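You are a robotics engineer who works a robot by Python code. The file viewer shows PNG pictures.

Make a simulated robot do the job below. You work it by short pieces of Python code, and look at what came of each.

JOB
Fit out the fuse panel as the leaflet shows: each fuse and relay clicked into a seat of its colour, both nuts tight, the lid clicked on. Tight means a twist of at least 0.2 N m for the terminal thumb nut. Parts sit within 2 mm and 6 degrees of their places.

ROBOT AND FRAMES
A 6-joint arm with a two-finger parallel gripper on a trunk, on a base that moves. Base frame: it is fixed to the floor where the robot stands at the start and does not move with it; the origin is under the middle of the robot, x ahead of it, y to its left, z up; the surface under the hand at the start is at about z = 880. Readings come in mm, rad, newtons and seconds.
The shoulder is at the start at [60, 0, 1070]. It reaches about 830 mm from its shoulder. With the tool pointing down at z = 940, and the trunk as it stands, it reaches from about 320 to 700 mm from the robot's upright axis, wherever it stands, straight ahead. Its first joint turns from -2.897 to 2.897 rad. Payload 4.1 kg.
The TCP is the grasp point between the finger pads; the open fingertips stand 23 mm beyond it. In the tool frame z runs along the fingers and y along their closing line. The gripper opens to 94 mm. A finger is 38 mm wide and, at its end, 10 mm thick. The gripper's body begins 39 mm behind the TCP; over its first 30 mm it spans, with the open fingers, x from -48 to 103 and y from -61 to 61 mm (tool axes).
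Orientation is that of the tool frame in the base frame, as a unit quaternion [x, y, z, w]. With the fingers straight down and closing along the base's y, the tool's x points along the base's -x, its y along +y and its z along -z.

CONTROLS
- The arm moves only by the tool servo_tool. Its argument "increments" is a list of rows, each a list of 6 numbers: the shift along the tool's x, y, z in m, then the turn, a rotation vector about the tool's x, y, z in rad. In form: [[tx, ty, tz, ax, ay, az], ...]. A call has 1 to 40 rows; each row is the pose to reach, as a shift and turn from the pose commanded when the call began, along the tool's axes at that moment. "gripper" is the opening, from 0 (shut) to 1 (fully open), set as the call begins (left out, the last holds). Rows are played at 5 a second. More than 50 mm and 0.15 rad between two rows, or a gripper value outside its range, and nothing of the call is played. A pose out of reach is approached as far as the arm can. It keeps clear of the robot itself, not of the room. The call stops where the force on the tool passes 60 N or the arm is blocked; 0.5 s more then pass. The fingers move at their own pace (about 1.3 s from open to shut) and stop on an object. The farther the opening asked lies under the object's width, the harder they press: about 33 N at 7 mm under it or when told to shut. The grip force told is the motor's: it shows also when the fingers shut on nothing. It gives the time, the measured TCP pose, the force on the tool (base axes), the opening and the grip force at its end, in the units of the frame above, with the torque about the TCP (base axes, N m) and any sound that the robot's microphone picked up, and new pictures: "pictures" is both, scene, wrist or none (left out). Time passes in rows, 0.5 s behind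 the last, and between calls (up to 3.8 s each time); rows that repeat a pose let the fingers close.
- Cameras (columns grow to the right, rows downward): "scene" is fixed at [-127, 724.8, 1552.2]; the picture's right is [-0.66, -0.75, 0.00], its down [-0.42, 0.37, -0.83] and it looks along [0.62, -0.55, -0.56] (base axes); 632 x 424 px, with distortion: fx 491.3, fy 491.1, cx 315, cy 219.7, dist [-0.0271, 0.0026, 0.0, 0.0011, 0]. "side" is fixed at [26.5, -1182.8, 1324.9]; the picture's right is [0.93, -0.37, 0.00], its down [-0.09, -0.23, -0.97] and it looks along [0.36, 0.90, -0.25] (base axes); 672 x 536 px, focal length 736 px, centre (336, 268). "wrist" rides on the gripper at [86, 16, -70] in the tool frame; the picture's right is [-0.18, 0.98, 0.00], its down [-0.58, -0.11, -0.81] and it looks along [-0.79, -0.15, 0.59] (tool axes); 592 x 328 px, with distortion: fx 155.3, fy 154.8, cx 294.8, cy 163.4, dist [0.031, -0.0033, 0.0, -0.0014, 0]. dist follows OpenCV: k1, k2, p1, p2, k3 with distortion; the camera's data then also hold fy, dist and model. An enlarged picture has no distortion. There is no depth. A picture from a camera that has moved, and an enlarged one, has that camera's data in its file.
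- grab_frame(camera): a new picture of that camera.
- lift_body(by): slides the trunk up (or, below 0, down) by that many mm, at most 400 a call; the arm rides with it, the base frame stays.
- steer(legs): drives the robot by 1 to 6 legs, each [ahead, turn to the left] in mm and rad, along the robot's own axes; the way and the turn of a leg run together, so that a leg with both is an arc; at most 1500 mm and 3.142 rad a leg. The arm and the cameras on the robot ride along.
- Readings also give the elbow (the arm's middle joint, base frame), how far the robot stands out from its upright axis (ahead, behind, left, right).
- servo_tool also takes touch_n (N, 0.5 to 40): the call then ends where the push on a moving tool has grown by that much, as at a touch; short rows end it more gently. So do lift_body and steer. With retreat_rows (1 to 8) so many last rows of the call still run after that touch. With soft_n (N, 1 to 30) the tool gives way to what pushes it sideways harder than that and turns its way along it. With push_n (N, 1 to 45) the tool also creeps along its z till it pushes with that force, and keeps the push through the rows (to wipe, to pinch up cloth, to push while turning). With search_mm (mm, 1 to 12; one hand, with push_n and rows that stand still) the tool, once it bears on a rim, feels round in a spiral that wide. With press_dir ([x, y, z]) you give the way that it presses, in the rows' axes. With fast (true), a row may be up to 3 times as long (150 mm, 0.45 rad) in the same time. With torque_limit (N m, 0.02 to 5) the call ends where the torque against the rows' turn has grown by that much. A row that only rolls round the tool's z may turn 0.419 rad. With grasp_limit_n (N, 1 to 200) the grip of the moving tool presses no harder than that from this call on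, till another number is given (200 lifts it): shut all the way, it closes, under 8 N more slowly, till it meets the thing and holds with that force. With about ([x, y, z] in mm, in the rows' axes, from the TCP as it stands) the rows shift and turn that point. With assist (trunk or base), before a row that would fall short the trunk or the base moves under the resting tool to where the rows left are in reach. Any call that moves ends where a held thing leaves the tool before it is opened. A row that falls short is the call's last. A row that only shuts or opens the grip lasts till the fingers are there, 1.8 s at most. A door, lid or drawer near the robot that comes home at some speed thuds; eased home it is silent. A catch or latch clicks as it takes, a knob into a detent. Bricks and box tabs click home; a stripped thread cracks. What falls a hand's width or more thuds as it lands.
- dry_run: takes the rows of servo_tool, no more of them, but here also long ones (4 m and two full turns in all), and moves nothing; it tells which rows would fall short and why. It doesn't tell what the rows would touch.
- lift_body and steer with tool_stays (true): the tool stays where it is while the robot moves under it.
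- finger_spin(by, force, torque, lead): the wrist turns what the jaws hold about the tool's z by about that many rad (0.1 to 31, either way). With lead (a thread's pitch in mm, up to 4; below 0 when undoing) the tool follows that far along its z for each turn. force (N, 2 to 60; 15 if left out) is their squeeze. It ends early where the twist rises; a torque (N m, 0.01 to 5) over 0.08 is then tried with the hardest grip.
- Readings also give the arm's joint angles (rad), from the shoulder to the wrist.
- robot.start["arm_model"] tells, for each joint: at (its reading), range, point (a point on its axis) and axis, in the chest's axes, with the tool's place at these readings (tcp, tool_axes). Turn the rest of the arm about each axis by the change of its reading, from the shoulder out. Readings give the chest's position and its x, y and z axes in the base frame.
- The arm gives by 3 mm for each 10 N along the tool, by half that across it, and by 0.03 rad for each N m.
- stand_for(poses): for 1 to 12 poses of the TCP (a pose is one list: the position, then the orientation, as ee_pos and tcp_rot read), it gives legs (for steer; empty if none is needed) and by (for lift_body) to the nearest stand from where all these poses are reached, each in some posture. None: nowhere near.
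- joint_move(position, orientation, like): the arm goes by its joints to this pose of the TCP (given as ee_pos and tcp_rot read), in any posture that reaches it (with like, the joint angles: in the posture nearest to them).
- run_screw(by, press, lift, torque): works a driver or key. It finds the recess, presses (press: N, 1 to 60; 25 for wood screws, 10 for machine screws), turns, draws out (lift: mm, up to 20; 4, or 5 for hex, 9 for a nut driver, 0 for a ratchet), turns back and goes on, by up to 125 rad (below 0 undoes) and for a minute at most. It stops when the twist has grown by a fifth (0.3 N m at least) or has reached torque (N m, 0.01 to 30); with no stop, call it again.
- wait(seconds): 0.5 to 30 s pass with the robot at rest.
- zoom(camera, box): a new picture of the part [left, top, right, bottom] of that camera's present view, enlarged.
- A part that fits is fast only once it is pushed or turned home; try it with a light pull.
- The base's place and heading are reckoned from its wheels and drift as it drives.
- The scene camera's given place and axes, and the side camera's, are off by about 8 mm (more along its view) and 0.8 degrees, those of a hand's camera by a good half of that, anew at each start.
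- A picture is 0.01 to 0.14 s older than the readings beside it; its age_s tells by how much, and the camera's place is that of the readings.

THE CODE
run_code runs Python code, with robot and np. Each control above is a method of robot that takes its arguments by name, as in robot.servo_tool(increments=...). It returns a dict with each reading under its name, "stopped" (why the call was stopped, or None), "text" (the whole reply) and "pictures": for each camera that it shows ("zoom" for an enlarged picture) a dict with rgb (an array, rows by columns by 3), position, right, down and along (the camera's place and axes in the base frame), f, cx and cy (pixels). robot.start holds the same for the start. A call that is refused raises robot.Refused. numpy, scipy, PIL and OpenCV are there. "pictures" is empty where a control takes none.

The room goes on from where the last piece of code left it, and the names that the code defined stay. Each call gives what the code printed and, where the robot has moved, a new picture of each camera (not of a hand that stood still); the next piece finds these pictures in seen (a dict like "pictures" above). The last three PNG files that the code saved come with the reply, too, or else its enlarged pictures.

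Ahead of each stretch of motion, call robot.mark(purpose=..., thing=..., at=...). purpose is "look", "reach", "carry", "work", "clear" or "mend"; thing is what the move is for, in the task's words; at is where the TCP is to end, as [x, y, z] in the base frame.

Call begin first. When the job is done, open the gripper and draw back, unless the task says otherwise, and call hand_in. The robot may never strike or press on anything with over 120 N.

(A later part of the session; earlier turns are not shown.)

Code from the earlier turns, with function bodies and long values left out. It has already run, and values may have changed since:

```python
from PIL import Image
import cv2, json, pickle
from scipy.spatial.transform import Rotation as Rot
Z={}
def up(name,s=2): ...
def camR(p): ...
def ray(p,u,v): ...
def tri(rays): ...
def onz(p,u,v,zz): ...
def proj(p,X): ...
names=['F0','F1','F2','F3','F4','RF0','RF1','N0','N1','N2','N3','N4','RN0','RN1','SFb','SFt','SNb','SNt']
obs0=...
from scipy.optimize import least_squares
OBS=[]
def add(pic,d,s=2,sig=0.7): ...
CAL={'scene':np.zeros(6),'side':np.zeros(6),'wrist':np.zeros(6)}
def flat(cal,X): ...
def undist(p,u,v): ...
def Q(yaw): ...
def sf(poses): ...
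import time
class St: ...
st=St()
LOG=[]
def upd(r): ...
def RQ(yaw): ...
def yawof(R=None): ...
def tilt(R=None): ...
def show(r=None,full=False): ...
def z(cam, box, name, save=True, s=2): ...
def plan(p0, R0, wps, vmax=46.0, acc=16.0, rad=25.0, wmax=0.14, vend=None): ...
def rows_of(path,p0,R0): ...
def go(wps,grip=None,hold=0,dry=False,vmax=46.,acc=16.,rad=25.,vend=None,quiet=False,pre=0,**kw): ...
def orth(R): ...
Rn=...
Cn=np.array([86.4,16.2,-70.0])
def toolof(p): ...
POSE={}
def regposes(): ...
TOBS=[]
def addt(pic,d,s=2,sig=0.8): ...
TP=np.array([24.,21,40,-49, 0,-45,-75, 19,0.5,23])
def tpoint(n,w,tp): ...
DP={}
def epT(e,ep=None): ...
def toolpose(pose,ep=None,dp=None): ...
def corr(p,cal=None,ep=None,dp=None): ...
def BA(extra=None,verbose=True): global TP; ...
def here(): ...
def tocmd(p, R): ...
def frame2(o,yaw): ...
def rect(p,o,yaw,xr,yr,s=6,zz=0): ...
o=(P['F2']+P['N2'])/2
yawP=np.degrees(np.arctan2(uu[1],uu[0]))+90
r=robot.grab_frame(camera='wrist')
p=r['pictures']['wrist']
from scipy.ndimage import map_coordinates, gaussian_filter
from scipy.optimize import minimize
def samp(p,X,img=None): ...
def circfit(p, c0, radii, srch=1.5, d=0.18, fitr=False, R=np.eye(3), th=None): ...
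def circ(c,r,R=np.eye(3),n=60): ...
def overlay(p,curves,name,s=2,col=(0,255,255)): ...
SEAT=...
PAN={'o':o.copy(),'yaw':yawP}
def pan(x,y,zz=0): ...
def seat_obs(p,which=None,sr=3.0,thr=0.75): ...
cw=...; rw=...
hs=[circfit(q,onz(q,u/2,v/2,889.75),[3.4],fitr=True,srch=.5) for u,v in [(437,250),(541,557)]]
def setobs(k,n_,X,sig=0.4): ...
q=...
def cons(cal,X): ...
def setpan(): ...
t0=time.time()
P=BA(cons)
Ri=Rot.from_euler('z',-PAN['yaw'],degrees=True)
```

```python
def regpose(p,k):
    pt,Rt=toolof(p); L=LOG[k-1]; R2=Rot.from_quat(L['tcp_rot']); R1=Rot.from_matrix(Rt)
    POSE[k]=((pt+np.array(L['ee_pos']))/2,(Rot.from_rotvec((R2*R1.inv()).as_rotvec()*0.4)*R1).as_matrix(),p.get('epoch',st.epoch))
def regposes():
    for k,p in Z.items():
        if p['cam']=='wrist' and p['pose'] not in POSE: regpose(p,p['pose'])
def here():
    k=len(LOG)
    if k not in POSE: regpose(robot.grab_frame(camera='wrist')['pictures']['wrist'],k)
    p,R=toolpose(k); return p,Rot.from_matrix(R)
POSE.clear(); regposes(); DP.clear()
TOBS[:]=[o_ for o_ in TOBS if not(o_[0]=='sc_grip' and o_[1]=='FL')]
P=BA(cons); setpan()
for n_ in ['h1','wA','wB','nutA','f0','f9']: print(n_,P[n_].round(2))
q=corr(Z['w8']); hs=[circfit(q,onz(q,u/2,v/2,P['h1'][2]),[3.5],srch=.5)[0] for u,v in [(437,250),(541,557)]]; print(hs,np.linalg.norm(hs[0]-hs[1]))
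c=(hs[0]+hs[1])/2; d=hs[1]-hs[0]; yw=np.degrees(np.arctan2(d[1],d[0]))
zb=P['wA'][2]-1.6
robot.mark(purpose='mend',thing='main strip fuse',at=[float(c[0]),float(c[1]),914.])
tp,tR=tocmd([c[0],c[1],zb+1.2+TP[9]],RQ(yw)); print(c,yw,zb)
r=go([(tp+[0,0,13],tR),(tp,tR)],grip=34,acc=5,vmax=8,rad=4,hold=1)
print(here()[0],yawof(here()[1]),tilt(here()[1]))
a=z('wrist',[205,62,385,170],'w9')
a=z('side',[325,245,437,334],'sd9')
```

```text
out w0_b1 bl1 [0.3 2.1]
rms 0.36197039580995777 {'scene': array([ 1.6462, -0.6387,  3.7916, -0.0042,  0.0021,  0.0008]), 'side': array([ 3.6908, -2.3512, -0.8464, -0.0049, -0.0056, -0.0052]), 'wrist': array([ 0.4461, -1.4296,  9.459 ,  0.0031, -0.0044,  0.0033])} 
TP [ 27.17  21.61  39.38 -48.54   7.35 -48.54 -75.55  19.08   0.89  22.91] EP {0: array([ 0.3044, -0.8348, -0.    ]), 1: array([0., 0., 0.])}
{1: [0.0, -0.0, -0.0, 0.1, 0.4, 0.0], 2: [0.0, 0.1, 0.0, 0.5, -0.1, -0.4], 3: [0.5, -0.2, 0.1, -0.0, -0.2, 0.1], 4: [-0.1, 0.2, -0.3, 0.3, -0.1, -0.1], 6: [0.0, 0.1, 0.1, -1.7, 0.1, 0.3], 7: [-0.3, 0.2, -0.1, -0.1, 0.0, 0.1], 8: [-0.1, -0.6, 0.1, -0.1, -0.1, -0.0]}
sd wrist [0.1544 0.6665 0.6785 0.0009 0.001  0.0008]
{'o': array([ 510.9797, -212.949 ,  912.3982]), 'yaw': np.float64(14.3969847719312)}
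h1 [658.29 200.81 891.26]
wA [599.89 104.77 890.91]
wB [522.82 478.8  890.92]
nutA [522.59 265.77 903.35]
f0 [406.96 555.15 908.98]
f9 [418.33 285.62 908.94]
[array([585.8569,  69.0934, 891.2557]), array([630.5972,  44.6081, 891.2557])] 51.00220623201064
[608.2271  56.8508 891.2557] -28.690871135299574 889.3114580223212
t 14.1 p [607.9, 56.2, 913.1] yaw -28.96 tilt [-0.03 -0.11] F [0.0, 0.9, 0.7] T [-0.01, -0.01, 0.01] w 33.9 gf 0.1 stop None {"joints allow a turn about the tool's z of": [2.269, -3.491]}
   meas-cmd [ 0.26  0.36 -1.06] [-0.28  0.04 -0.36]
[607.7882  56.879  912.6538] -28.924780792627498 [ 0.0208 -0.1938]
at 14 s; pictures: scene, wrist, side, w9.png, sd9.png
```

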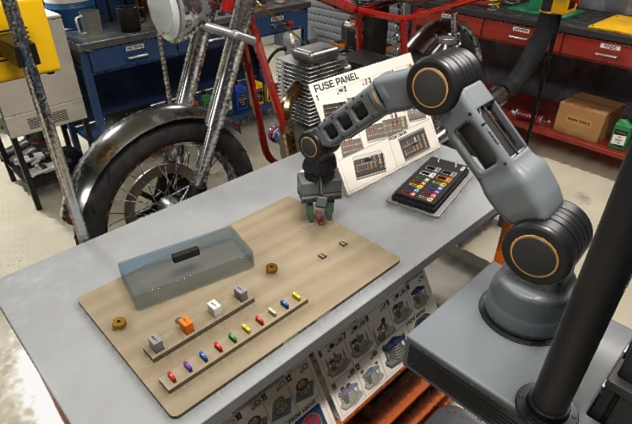

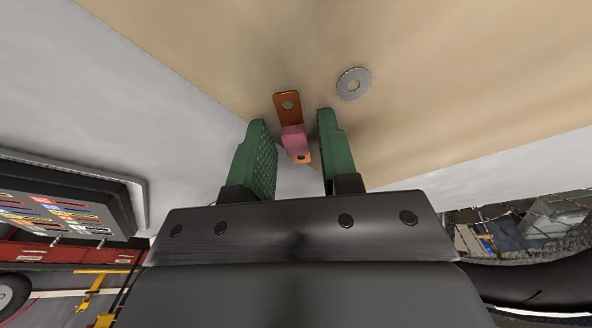

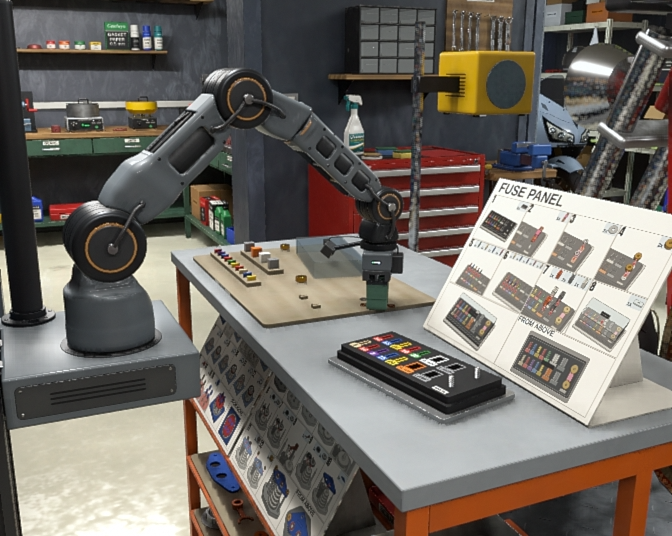

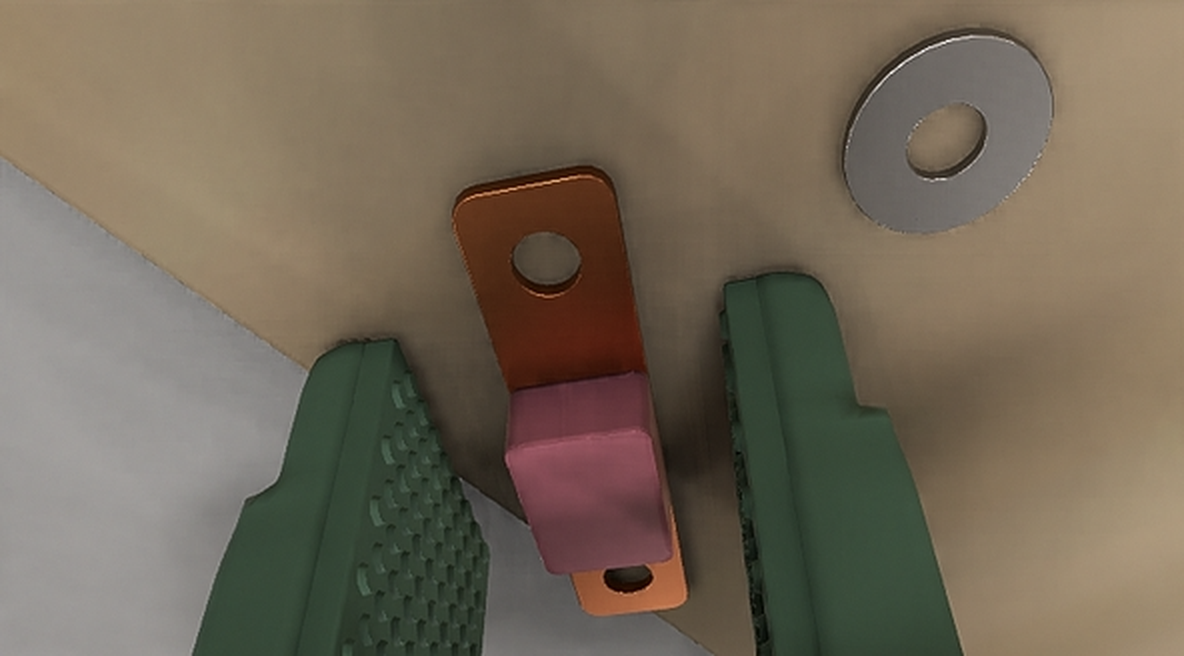

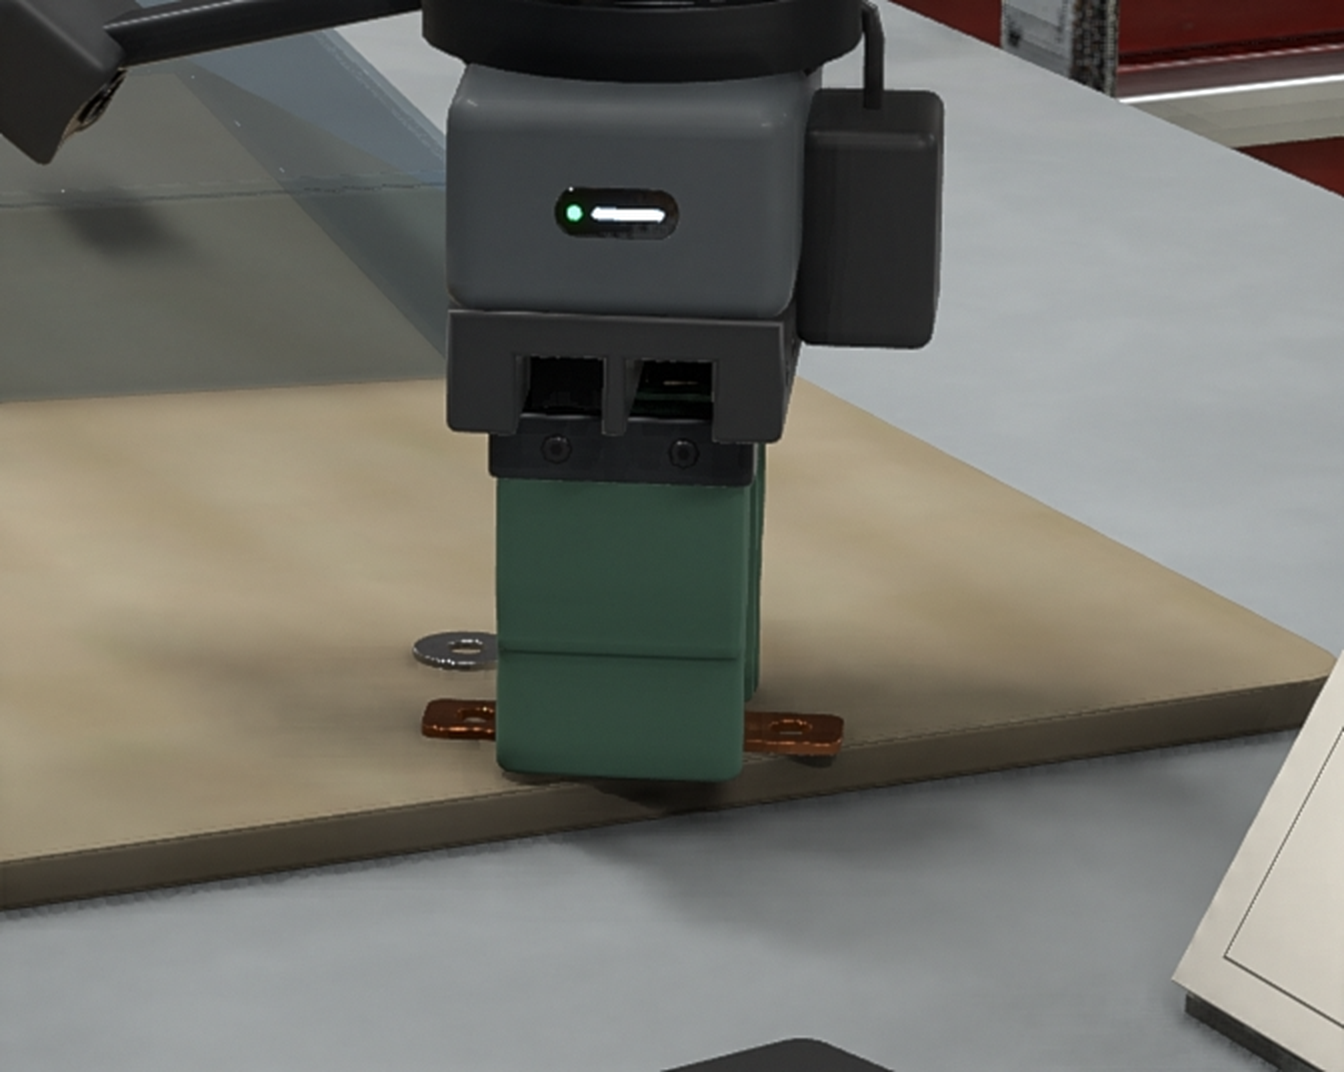

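```python
addt('sd9',dict(led=(574,213)))
q=corr(Z['w9']); setobs('w9','wA',circfit(q,P['wA'],[3.4,9.0])[0])
cS=pan(-5,-157.6); yawP=PAN['yaw']
robot.mark(purpose='carry',thing='main strip fuse',at=[float(cS[0]),float(cS[1]),937.])
r=go([(st.cp,st.cR)],grip=0,grasp_limit_n=20)
a=z('wrist',[215,62,375,170],'w10')
if 10<st.w<20:
    wps=[(st.cp+[0,0,56],st.cR),([570,-90,972],RQ(-12)),([cS[0],cS[1],972],RQ(yawP)),([cS[0],cS[1],959.5],RQ(yawP))]
    r=go(wps,rad=25,vend=7,vmax=34,acc=10,hold=1)
    print(here()[0],yawof(here()[1]),tilt(here()[1]))
    a=z('wrist',[215,62,375,170],'w11')
    a=z('side',[400,320,512,409],'sd11')
```

```text
t 15.3 p [608.0, 56.3, 912.9] yaw -28.96 tilt [-0.03 -0.11] F [-0.5, -0.4, 0.8] T [0.02, -0.01, -0.01] w 15.8 gf 20.8 stop None {'mean force': [0.02, 0.02, 0.19], "joints allow a turn about the tool's z of": [2.269, -3.491]}
   meas-cmd [ 0.36  0.46 -1.26] [-0.28  0.04 -0.36]
t 19.4 p [544.3, -368.0, 960.1] yaw 14.02 tilt [-0.11 -0.01] F [-0.5, -0.2, 0.4] T [0.02, 0.0, -0.03] w 15.8 gf 19.9 stop None {"joints allow a turn about the tool's z of": [3.84, -1.92]}
   meas-cmd [-1.02 -1.16  0.6 ] [-0.01  0.11 -0.37]
[ 543.9971 -366.7992  959.8591] 14.07701224666292 [-0.1182  0.0164]
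at 19 s; pictures: scene, wrist, side, w10.png, w11.png, sd11.png
```

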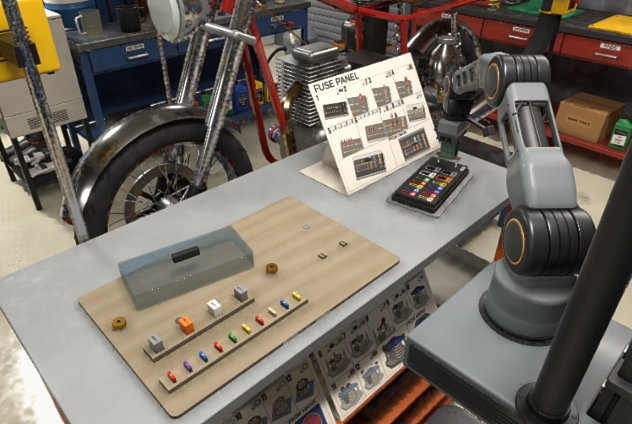

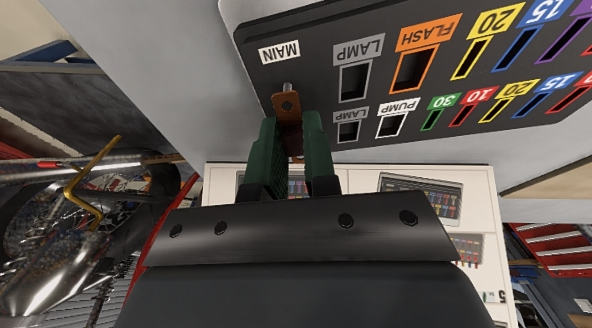

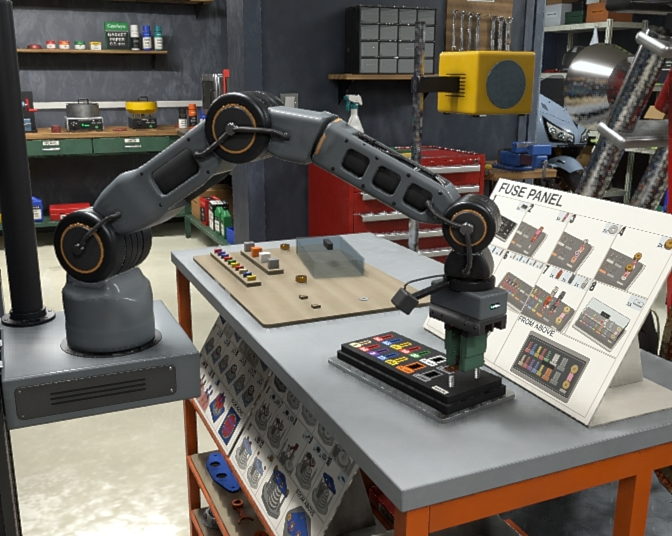

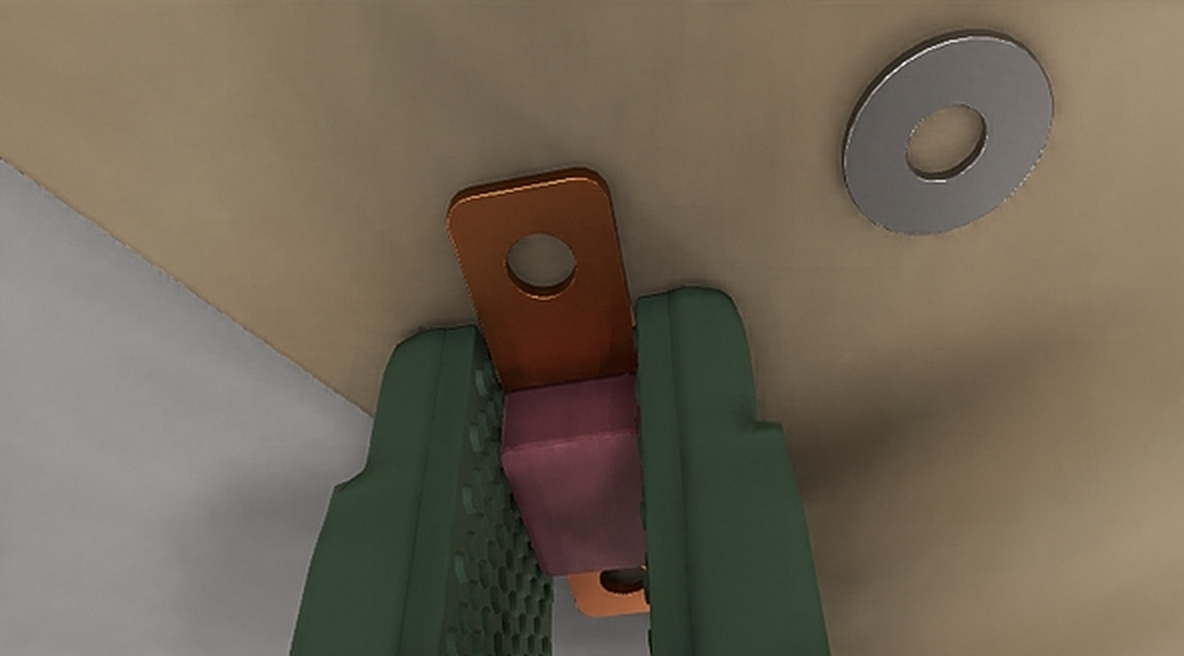

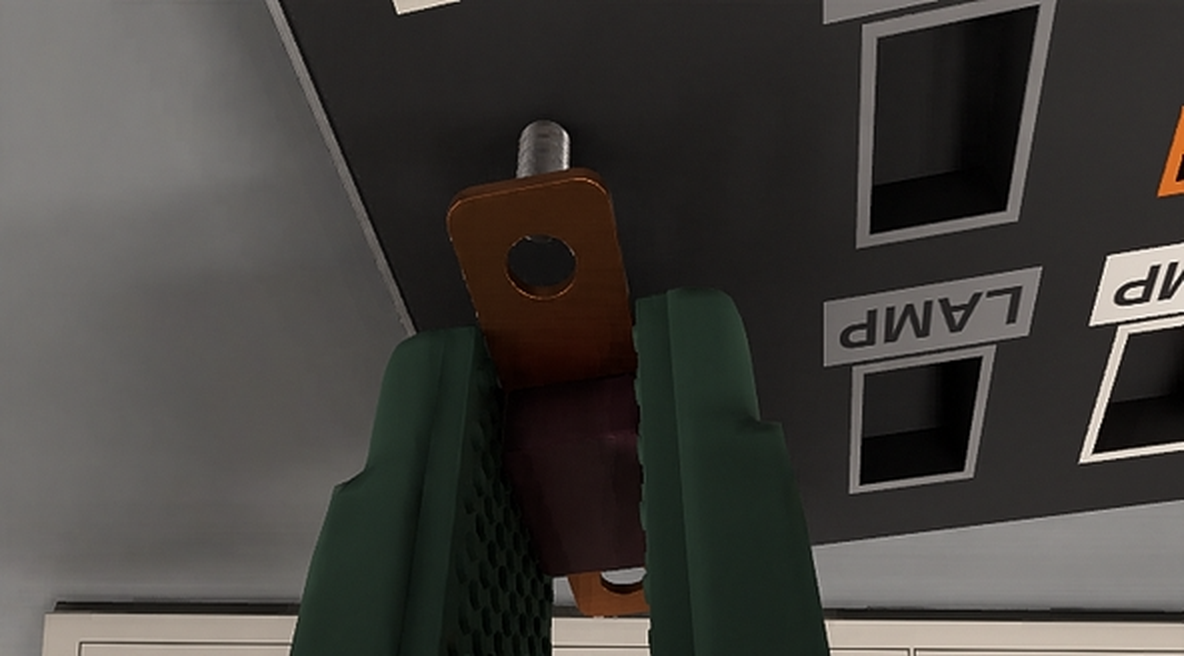

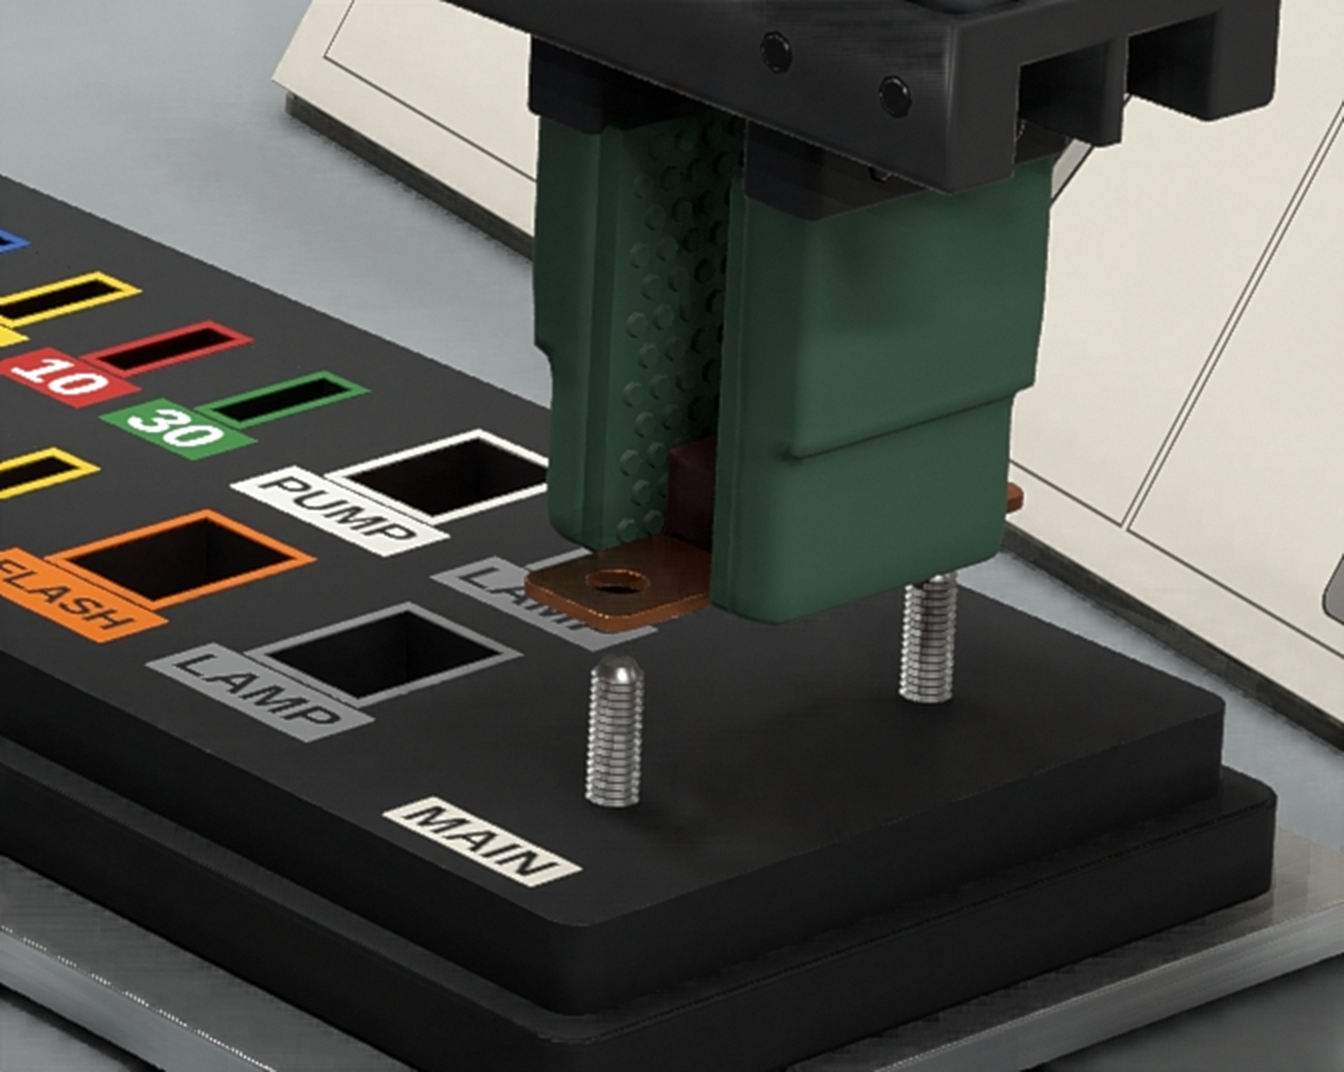

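```python
def zbox(X,pad=6,cam='wrist'):
    # box in the raw picture that covers the world points X
    p=robot.grab_frame(camera=cam)['pictures'][cam]; p['cam']=cam; p['pose']=len(LOG); p['epoch']=st.epoch
    if cam=='wrist': here()
    q=corr(p); Xc=(np.array(X,float)-q['position'])@camR(q); Xc=Xc[Xc[:,2]>15]
    K=np.array([[p['f'],0,p['cx']],[0,p.get('fy',p['f']),p['cy']],[0,0,1]])
    uv=cv2.projectPoints(Xc,np.zeros(3),np.zeros(3),K,np.array(p.get('dist',np.zeros(5)),float))[0][:,0]
    H,W=p['rgb'].shape[:2]; lo=np.clip(uv.min(0)-pad,0,[W-20,H-20]); hi=np.clip(uv.max(0)+pad,lo+20,[W,H])
    return [lo[0],lo[1],hi[0],hi[1]]
def fitpose(obs,k,sp=0.6,sr=0.002):
    # obs: (picture, X, uv, sigma); refine the hand's pose k
    def res(d):
        dp={k:d}; cs={}
        r=[d/np.array([sp]*3+[sr]*3)]
        for nm,X,uv,sg in obs:
            if nm not in cs: cs[nm]=corr(Z[nm],dp=dp)
            r.append((proj(cs[nm],X)-uv)/sg)
        return np.concatenate(r)
    s=least_squares(res,DP.get(k,np.zeros(6)),loss='soft_l1',x_scale=[1,1,1,.005,.005,.005]); DP[k]=s.x
    return s.x,np.sqrt(np.mean(s.fun[6:]**2))
def locate(pics,which=None,keep=False,**kw):
    k=Z[pics[0]]['pose']
    for it in range(2):
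        obs=[]
        for nm in pics:
            so=seat_obs(corr(Z[nm]),which,thr=0.85); obs+=[(nm,pan(*SEAT[n_]),v[0],0.35,n_) for n_,v in so.items()]
        if not obs: print('no seats seen'); return 0
        d,e=fitpose([o_[:4] for o_ in obs],k,**kw)
    print('seats',[o_[4] for o_ in obs],'dpose',np.concatenate([d[:3],d[3:]*1000]).round(2),'rms',round(e,2))
    if keep:
        for o_ in obs: OBS.append((o_[0],o_[4],o_[2][0],o_[2][1],0.4))
    return len(obs)
def intool(p):
    # wrist picture with the camera placed in the tool frame
    c=CAL['wrist']; q=dict(p); q['position']=Cn+Rn@c[:3]; q['right'],q['down'],q['along']=(Rn@Rot.from_rotvec(c[3:]).as_matrix()).T; return q
a=z('wrist',[325,30,505,150],'w11a',save=False); a=z('wrist',[420,0,592,140],'w11b',save=False)
locate(['w11a','w11b'],keep=True)
q=corr(Z['w10']); setobs('w10','wA',circfit(q,P['wA'],[3.4,9.0])[0])
addt('sd11',dict(s1=(776,51),s0=(895,96)))
OBS[:]=[o_ for o_ in OBS if o_[1] not in('SFb','SFt','SNb','SNt')]
P=BA(cons); setpan()
hp,hR=here(); print(hp,yawof(hR),tilt(hR))
# strip top in the tool frame, from the grip pose
zt=toolpose(Z['w10']['pose'])[0][2]-P['h1'][2]; print('zt',zt)
for k in ['w10','w11']:
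    q=intool(Z[k]); h=circfit(q,onz(q,541/2,266/2,zt),[3.5],srch=.5,fitr=True); print(k,h, onz(q,623/2,578/2,zt))
H1=hp+hR.apply(h[0]); Ri=Rot.from_euler('z',-PAN['yaw'],degrees=True); print('hole in panel frame',Ri.apply(H1-PAN['o']))
def stud(x,y,h=17.3): return [circ(pan(x,y,zz),3.0) for zz in (0,h-1.5)]+[circ(pan(x,y,h),1.8)]
overlay(corr(Z['w11']),stud(-30.4,-157.5)+[circ(H1,3.5)],'ov')
overlay(corr(Z['sd11']),stud(-30.4,-157.5)+stud(20.4,-157.5)+[circ(H1,3.5)],'ov2')
overlay(corr(Z['sc_panel']),stud(-30.4,-157.5)+stud(20.4,-157.5),'ov3')
```

```text
seats ['F2', 'F3', 'F4', 'N4', 'RF0', 'RF1', 'RN0', 'RN1', 'F0', 'F1', 'F2', 'F3', 'F4', 'N3', 'N4', 'RF0', 'RN0'] dpose [ 0.67 -0.15 -0.08 -1.29  0.13 -0.2 ] rms 0.17
  out sd11 s1 [-1.3  2.3]
  out w0_b1 bl1 [0.3 2.3]
rms 0.41795333937555545 {'scene': array([ 0.3848, -0.7772,  3.8336, -0.0044,  0.0031,  0.0014]), 'side': array([ 2.3217, -1.9947, -0.2624, -0.0046, -0.0047, -0.0048]), 'wrist': array([ 0.5946, -1.3515,  9.5518,  0.0035, -0.0055,  0.0037])} 
TP [ 26.89  21.67  39.48 -48.5    7.22 -48.59 -75.52  19.     0.89  22.91] EP {0: array([ 0.0769, -0.5293,  0.    ]), 1: array([0., 0., 0.])}
{1: [0.0, -0.0, -0.1, 0.4, -0.1, 0.0], 2: [0.0, 0.2, 0.0, 1.1, -0.1, -0.3], 3: [0.5, -0.0, 0.1, -0.2, -0.2, 0.0], 4: [-0.1, 0.3, -0.4, 0.3, -0.1, -0.2], 6: [-0.2, 0.3, 0.0, -1.2, 0.1, 0.4], 7: [-0.4, 0.4, -0.1, -0.1, -0.1, 0.1], 8: [-0.2, -0.4, 0.1, -0.1, -0.1, -0.0], 11: [0.1, -0.0, 0.0, -1.6, 0.6, 0.1], 9: [0.2, -0.5, 0.1, 0.0, 0.0, 0.0], 10: [0.2, -0.5, 0.1, -0.0, -0.0, -0.0]}
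sd wrist [0.118  0.6416 0.6011 0.0008 0.0008 0.0007]
{'o': array([ 510.6236, -212.7066,  912.3182]), 'yaw': np.float64(14.34032184127944)}
[ 544.1006 -366.8224  959.8889] 14.082879182961804 [-0.1542 -0.0769]
zt 21.34901024479211
w10 (array([25.708 ,  0.0429, 21.349 ]), [np.float64(3.4724830552647257)], np.float64(6.031282420141036)) [-25.0104  -0.0408  21.349 ]
w11 (array([25.6507,  0.0439, 21.349 ]), [np.float64(3.4279318432310144)], np.float64(5.659418765469208)) [-25.0104  -0.0408  21.349 ]
hole in panel frame [ -31.4505 -157.4598   26.297 ]
at 19 s; pictures: ov.png, ov2.png, ov3.png
```

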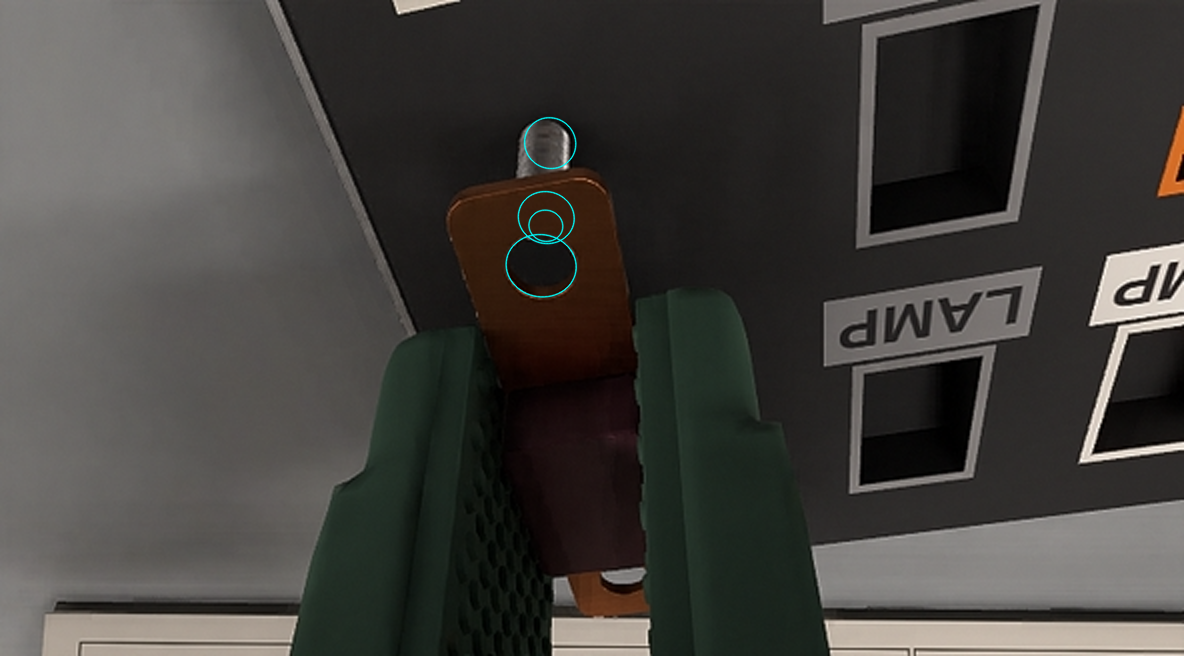

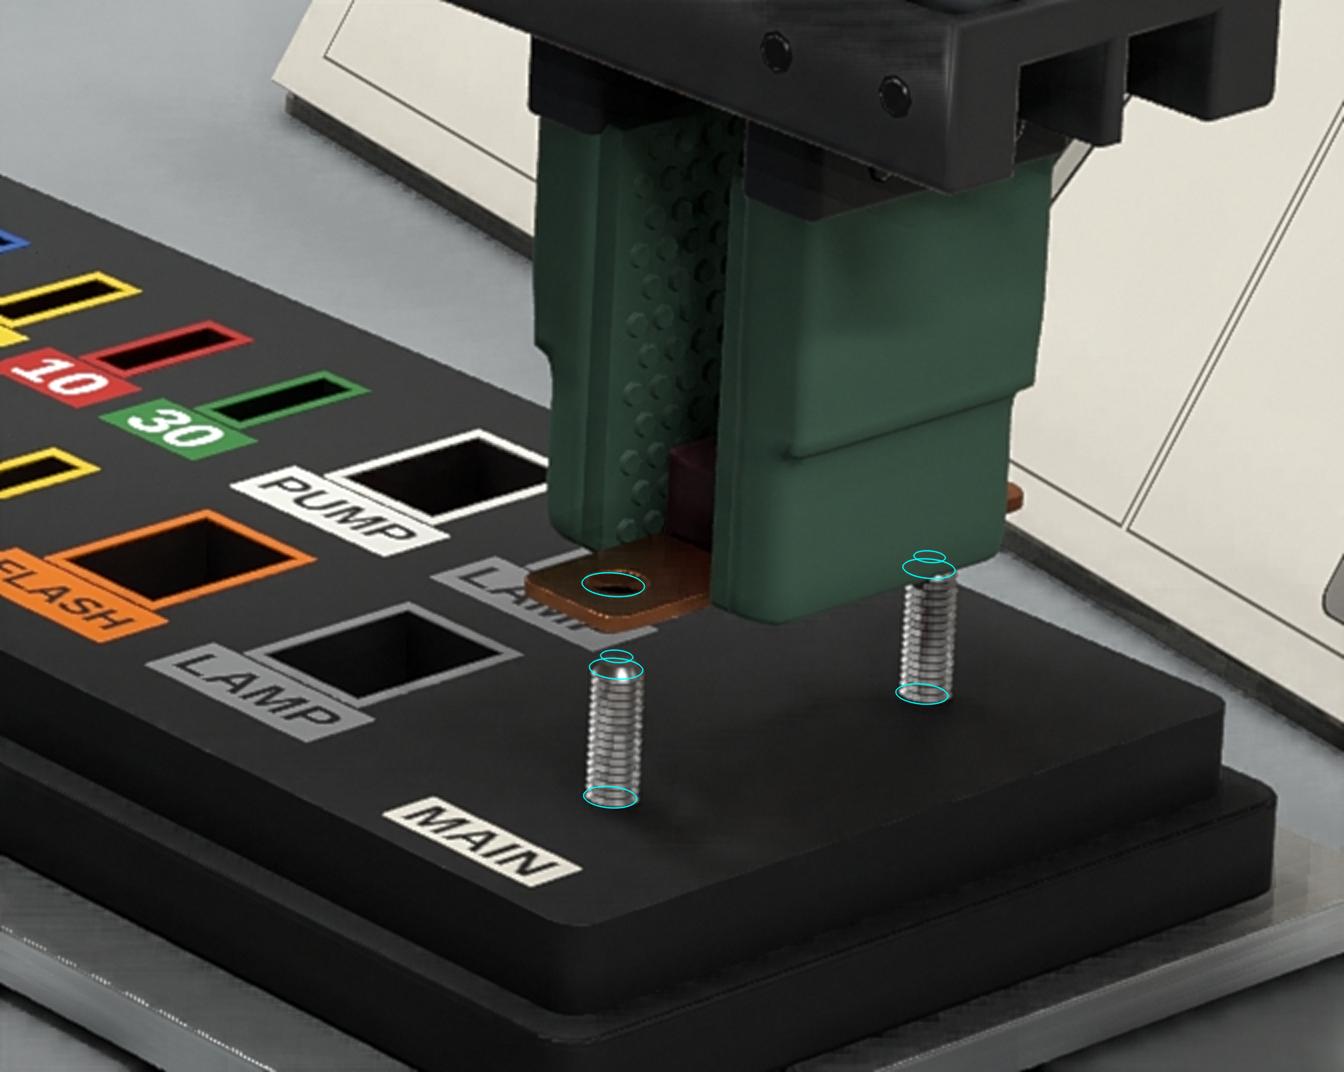

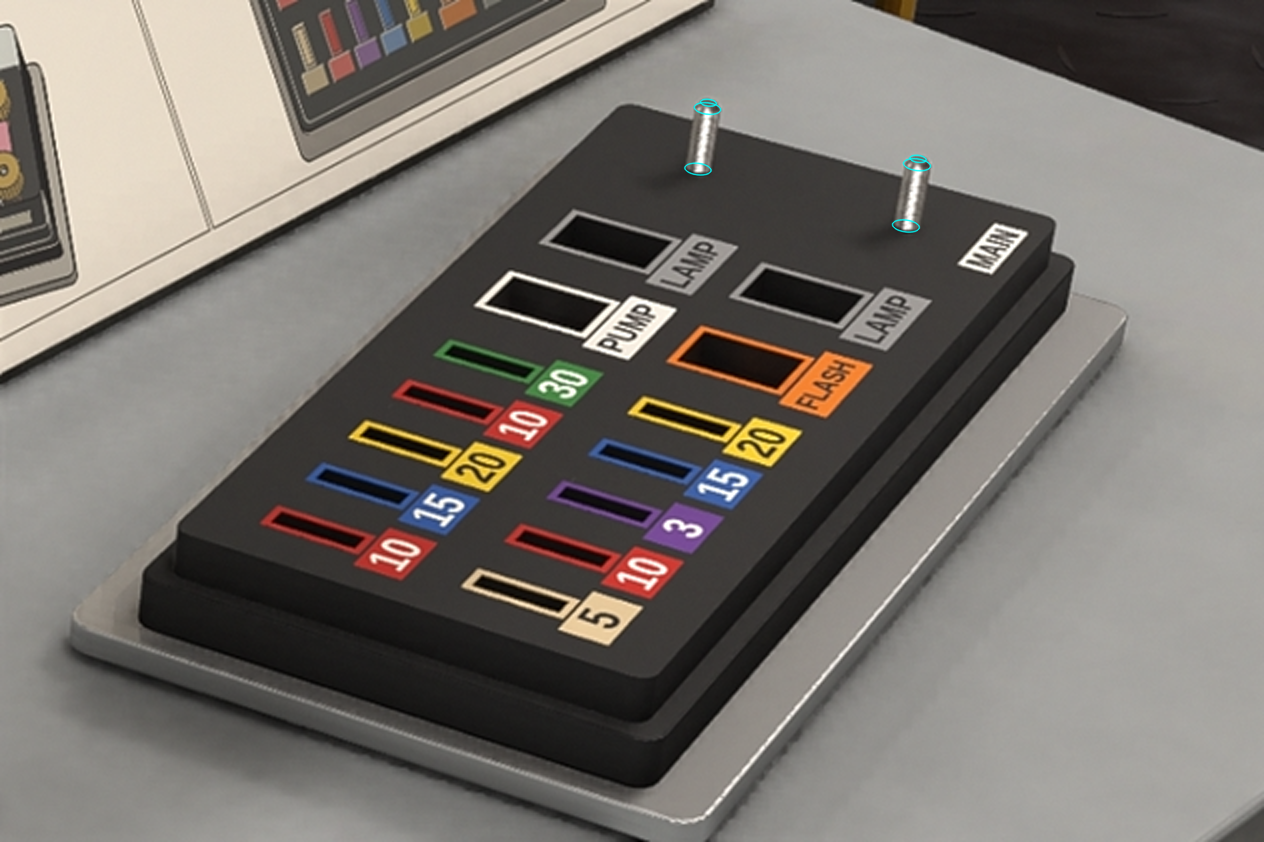

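```python
def seatrect(n_,hx,hy,zz=0):
    x,y=SEAT[n_] if isinstance(n_,str) else n_; return [pan(x+a*hx,y+b*hy,zz) for a,b in[(-1,-1),(1,-1),(1,1),(-1,1),(-1,-1)]]
def crop(p,box,s=4):
    q=dict(p); l,t,r_,b=[int(v) for v in box]; q['rgb']=p['rgb'][t:b,l:r_].copy(); q['cx']=p['cx']-l; q['cy']=p['cy']-t; return q
q=corr(Z['sd11'])
print(Z['sd11']['age_s'],Z['w11']['age_s'],{k:(round(v[1],2),round(v[2],2)) for k,v in seat_obs(q).items()})
overlay(crop(q,[100,250,380,420]),stud(-30.3,-158,17)+[circ(H1,3.5),seatrect('RN1',13.2,10),seatrect('RN1',11.6,8.25)],'ov2',s=5)
print(circfit(q,H1,[3.5],srch=1)[0]-H1)
```

```text
0.115 0.025 {'F3': (np.float64(0.03), np.float64(0.05)), 'F4': (np.float64(0.02), np.float64(0.06)), 'RF0': (np.float64(-0.07), np.float64(0.03)), 'RN0': (np.float64(-0.05), np.float64(-0.0)), 'RN1': (np.float64(-0.04), np.float64(0.01))}
[1.1297 0.5096 0.    ]
at 19 s; pictures: ov2.png
```

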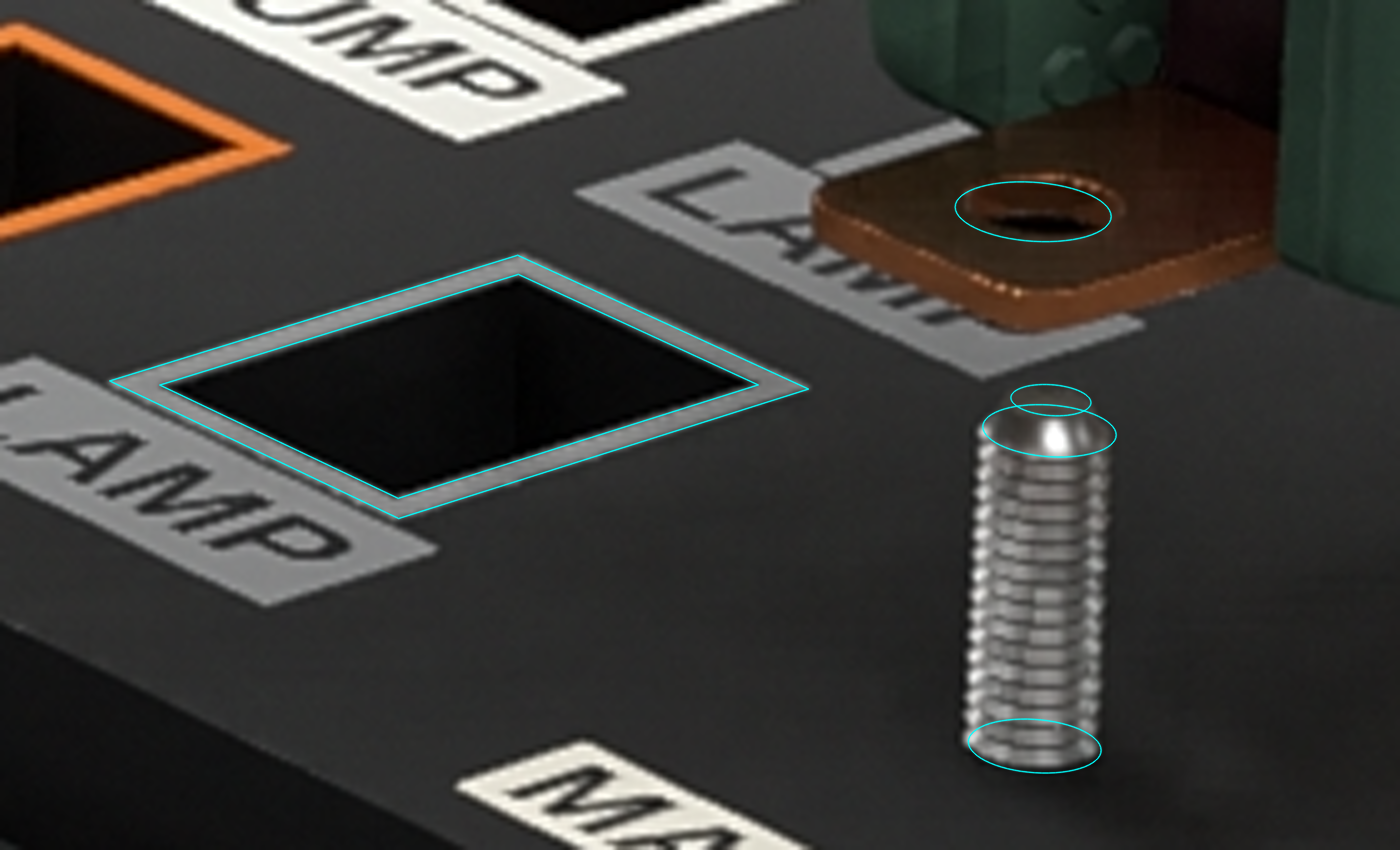

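```python
r=upd(robot.wait(seconds=0.5)); show()
a=z('wrist',[325,30,505,150],'w12a',save=False); a=z('wrist',[420,0,592,140],'w12b',save=False); a=z('side',[400,320,512,409],'sd12',save=False)
locate(['w12a','w12b']); hp,hR=here(); print(hp,yawof(hR),tilt(hR))
hT=np.array([25.68,0.04,21.35]); H1=hp+hR.apply(hT); print('hole in panel frame',Ri.apply(H1-PAN['o']))
q=corr(Z['sd12'])
overlay(crop(q,[100,250,380,420]),stud(-30.4,-157.9,17)+[circ(H1,3.5),seatrect('RN1',13.2,10),seatrect('RN1',11.6,8.25)],'ov2',s=5)
```

```text
t 19.9 p [544.5, -367.8, 960.2] yaw 14.02 tilt [-0.11 -0.01] F [0.8, -0.5, -0.4] T [-0.01, 0.01, 0.05] w 15.8 gf 20.5 stop None {'mean force': [-0.03, -0.1, -0.25]}
seats ['F2', 'F3', 'F4', 'N4', 'RF0', 'RF1', 'RN0', 'RN1', 'F0', 'F1', 'F2', 'F3', 'F4', 'N3', 'N4', 'RF0', 'RN0'] dpose [ 0.18  0.05 -0.11 -1.1  -0.03 -0.2 ] rms 0.17
[ 544.3815 -366.5138  959.8545] 14.055155673245622 [-0.1154 -0.0501]
hole in panel frame [ -31.1147 -157.2156   26.2419]
at 20 s; pictures: scene, wrist, side, ov2.png
```

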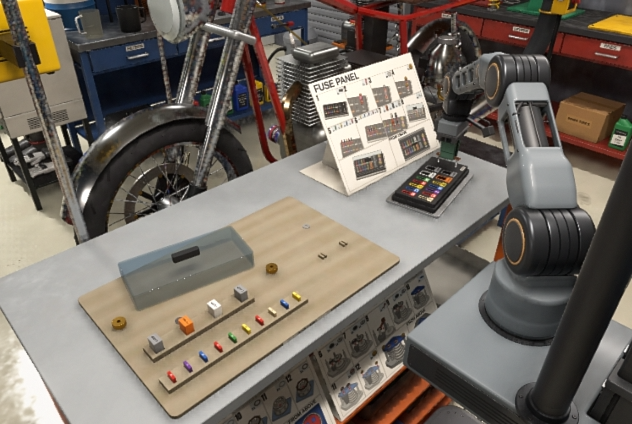

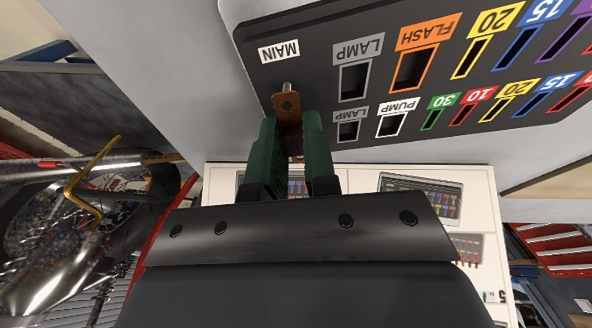

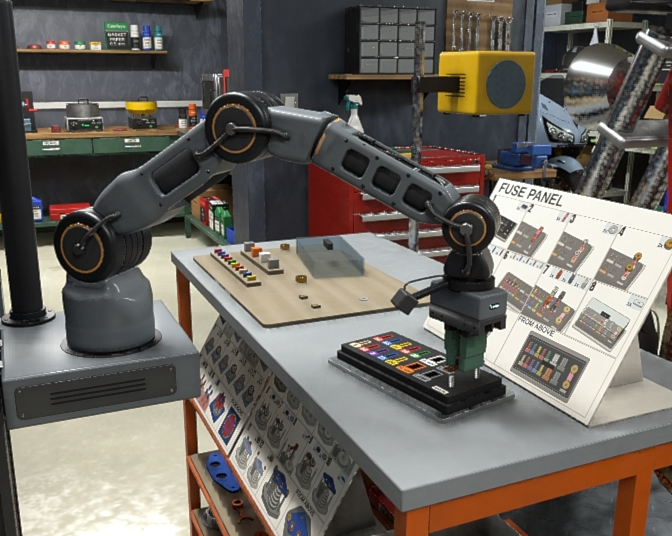

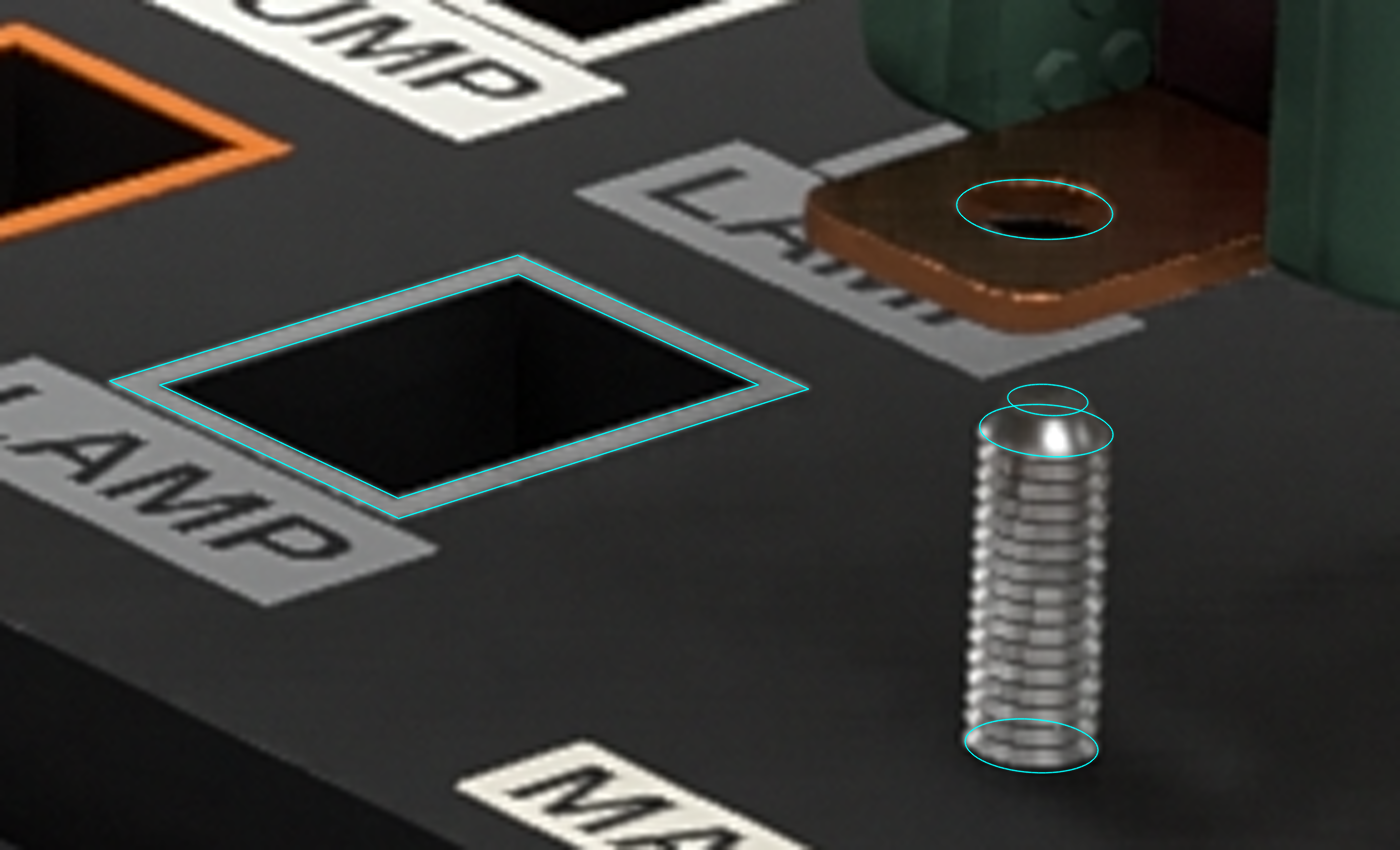

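```python
TOBS[:]=[o_ for o_ in TOBS if o_[0]!='sd11']
SN=(-30.4,-157.95); SF=(20.4,-157.95)
Rt=RQ(PAN['yaw']); tgt=pan(*SN,2.0)-Rt.apply(hT)
tp,tR=tocmd(tgt,Rt); print(tp-st.cp)
r=go([(tp+[0,0,19.5],tR),(tp+[0,0,-0.8],tR)],vmax=5,acc=3,rad=2,touch_n=5)
print(r['text'][-300:])
a=z('wrist',[215,62,375,170],'w13'); a=z('side',[400,320,512,409],'sd13')
```

```text
[  0.8003  -0.4292 -24.1862]
t 21.5 p [544.4, -366.4, 935.8] yaw 14.59 tilt [ 0.14 -0.21] F [0.3, -0.4, 2.2] T [0.02, -0.09, 0.0] w 15.8 gf 20.4 stop None {"joints allow a turn about the tool's z of": [3.84, -1.92]}
   meas-cmd [-1.72  0.87  1.29] [-0.26 -0.03 -0.09]
ints allow a turn about the tool's z of: [3.84, -1.92]
trunk travel left (down, up): [-500.0, 90.0]
robot x, y, heading: [49.9, 5.0, 0.044]
stands out: [536.0, 255.0, 276.0, 443.0]
chest position: [48.1, 0.8, 1069.5]
chest axes: [[0.9991, 0.0433, 0.0002], [-0.0433, 0.9991, 0.0], [-0.0002, 0.0, 1.0]]
at 22 s; pictures: scene, wrist, side, w13.png, sd13.png
```

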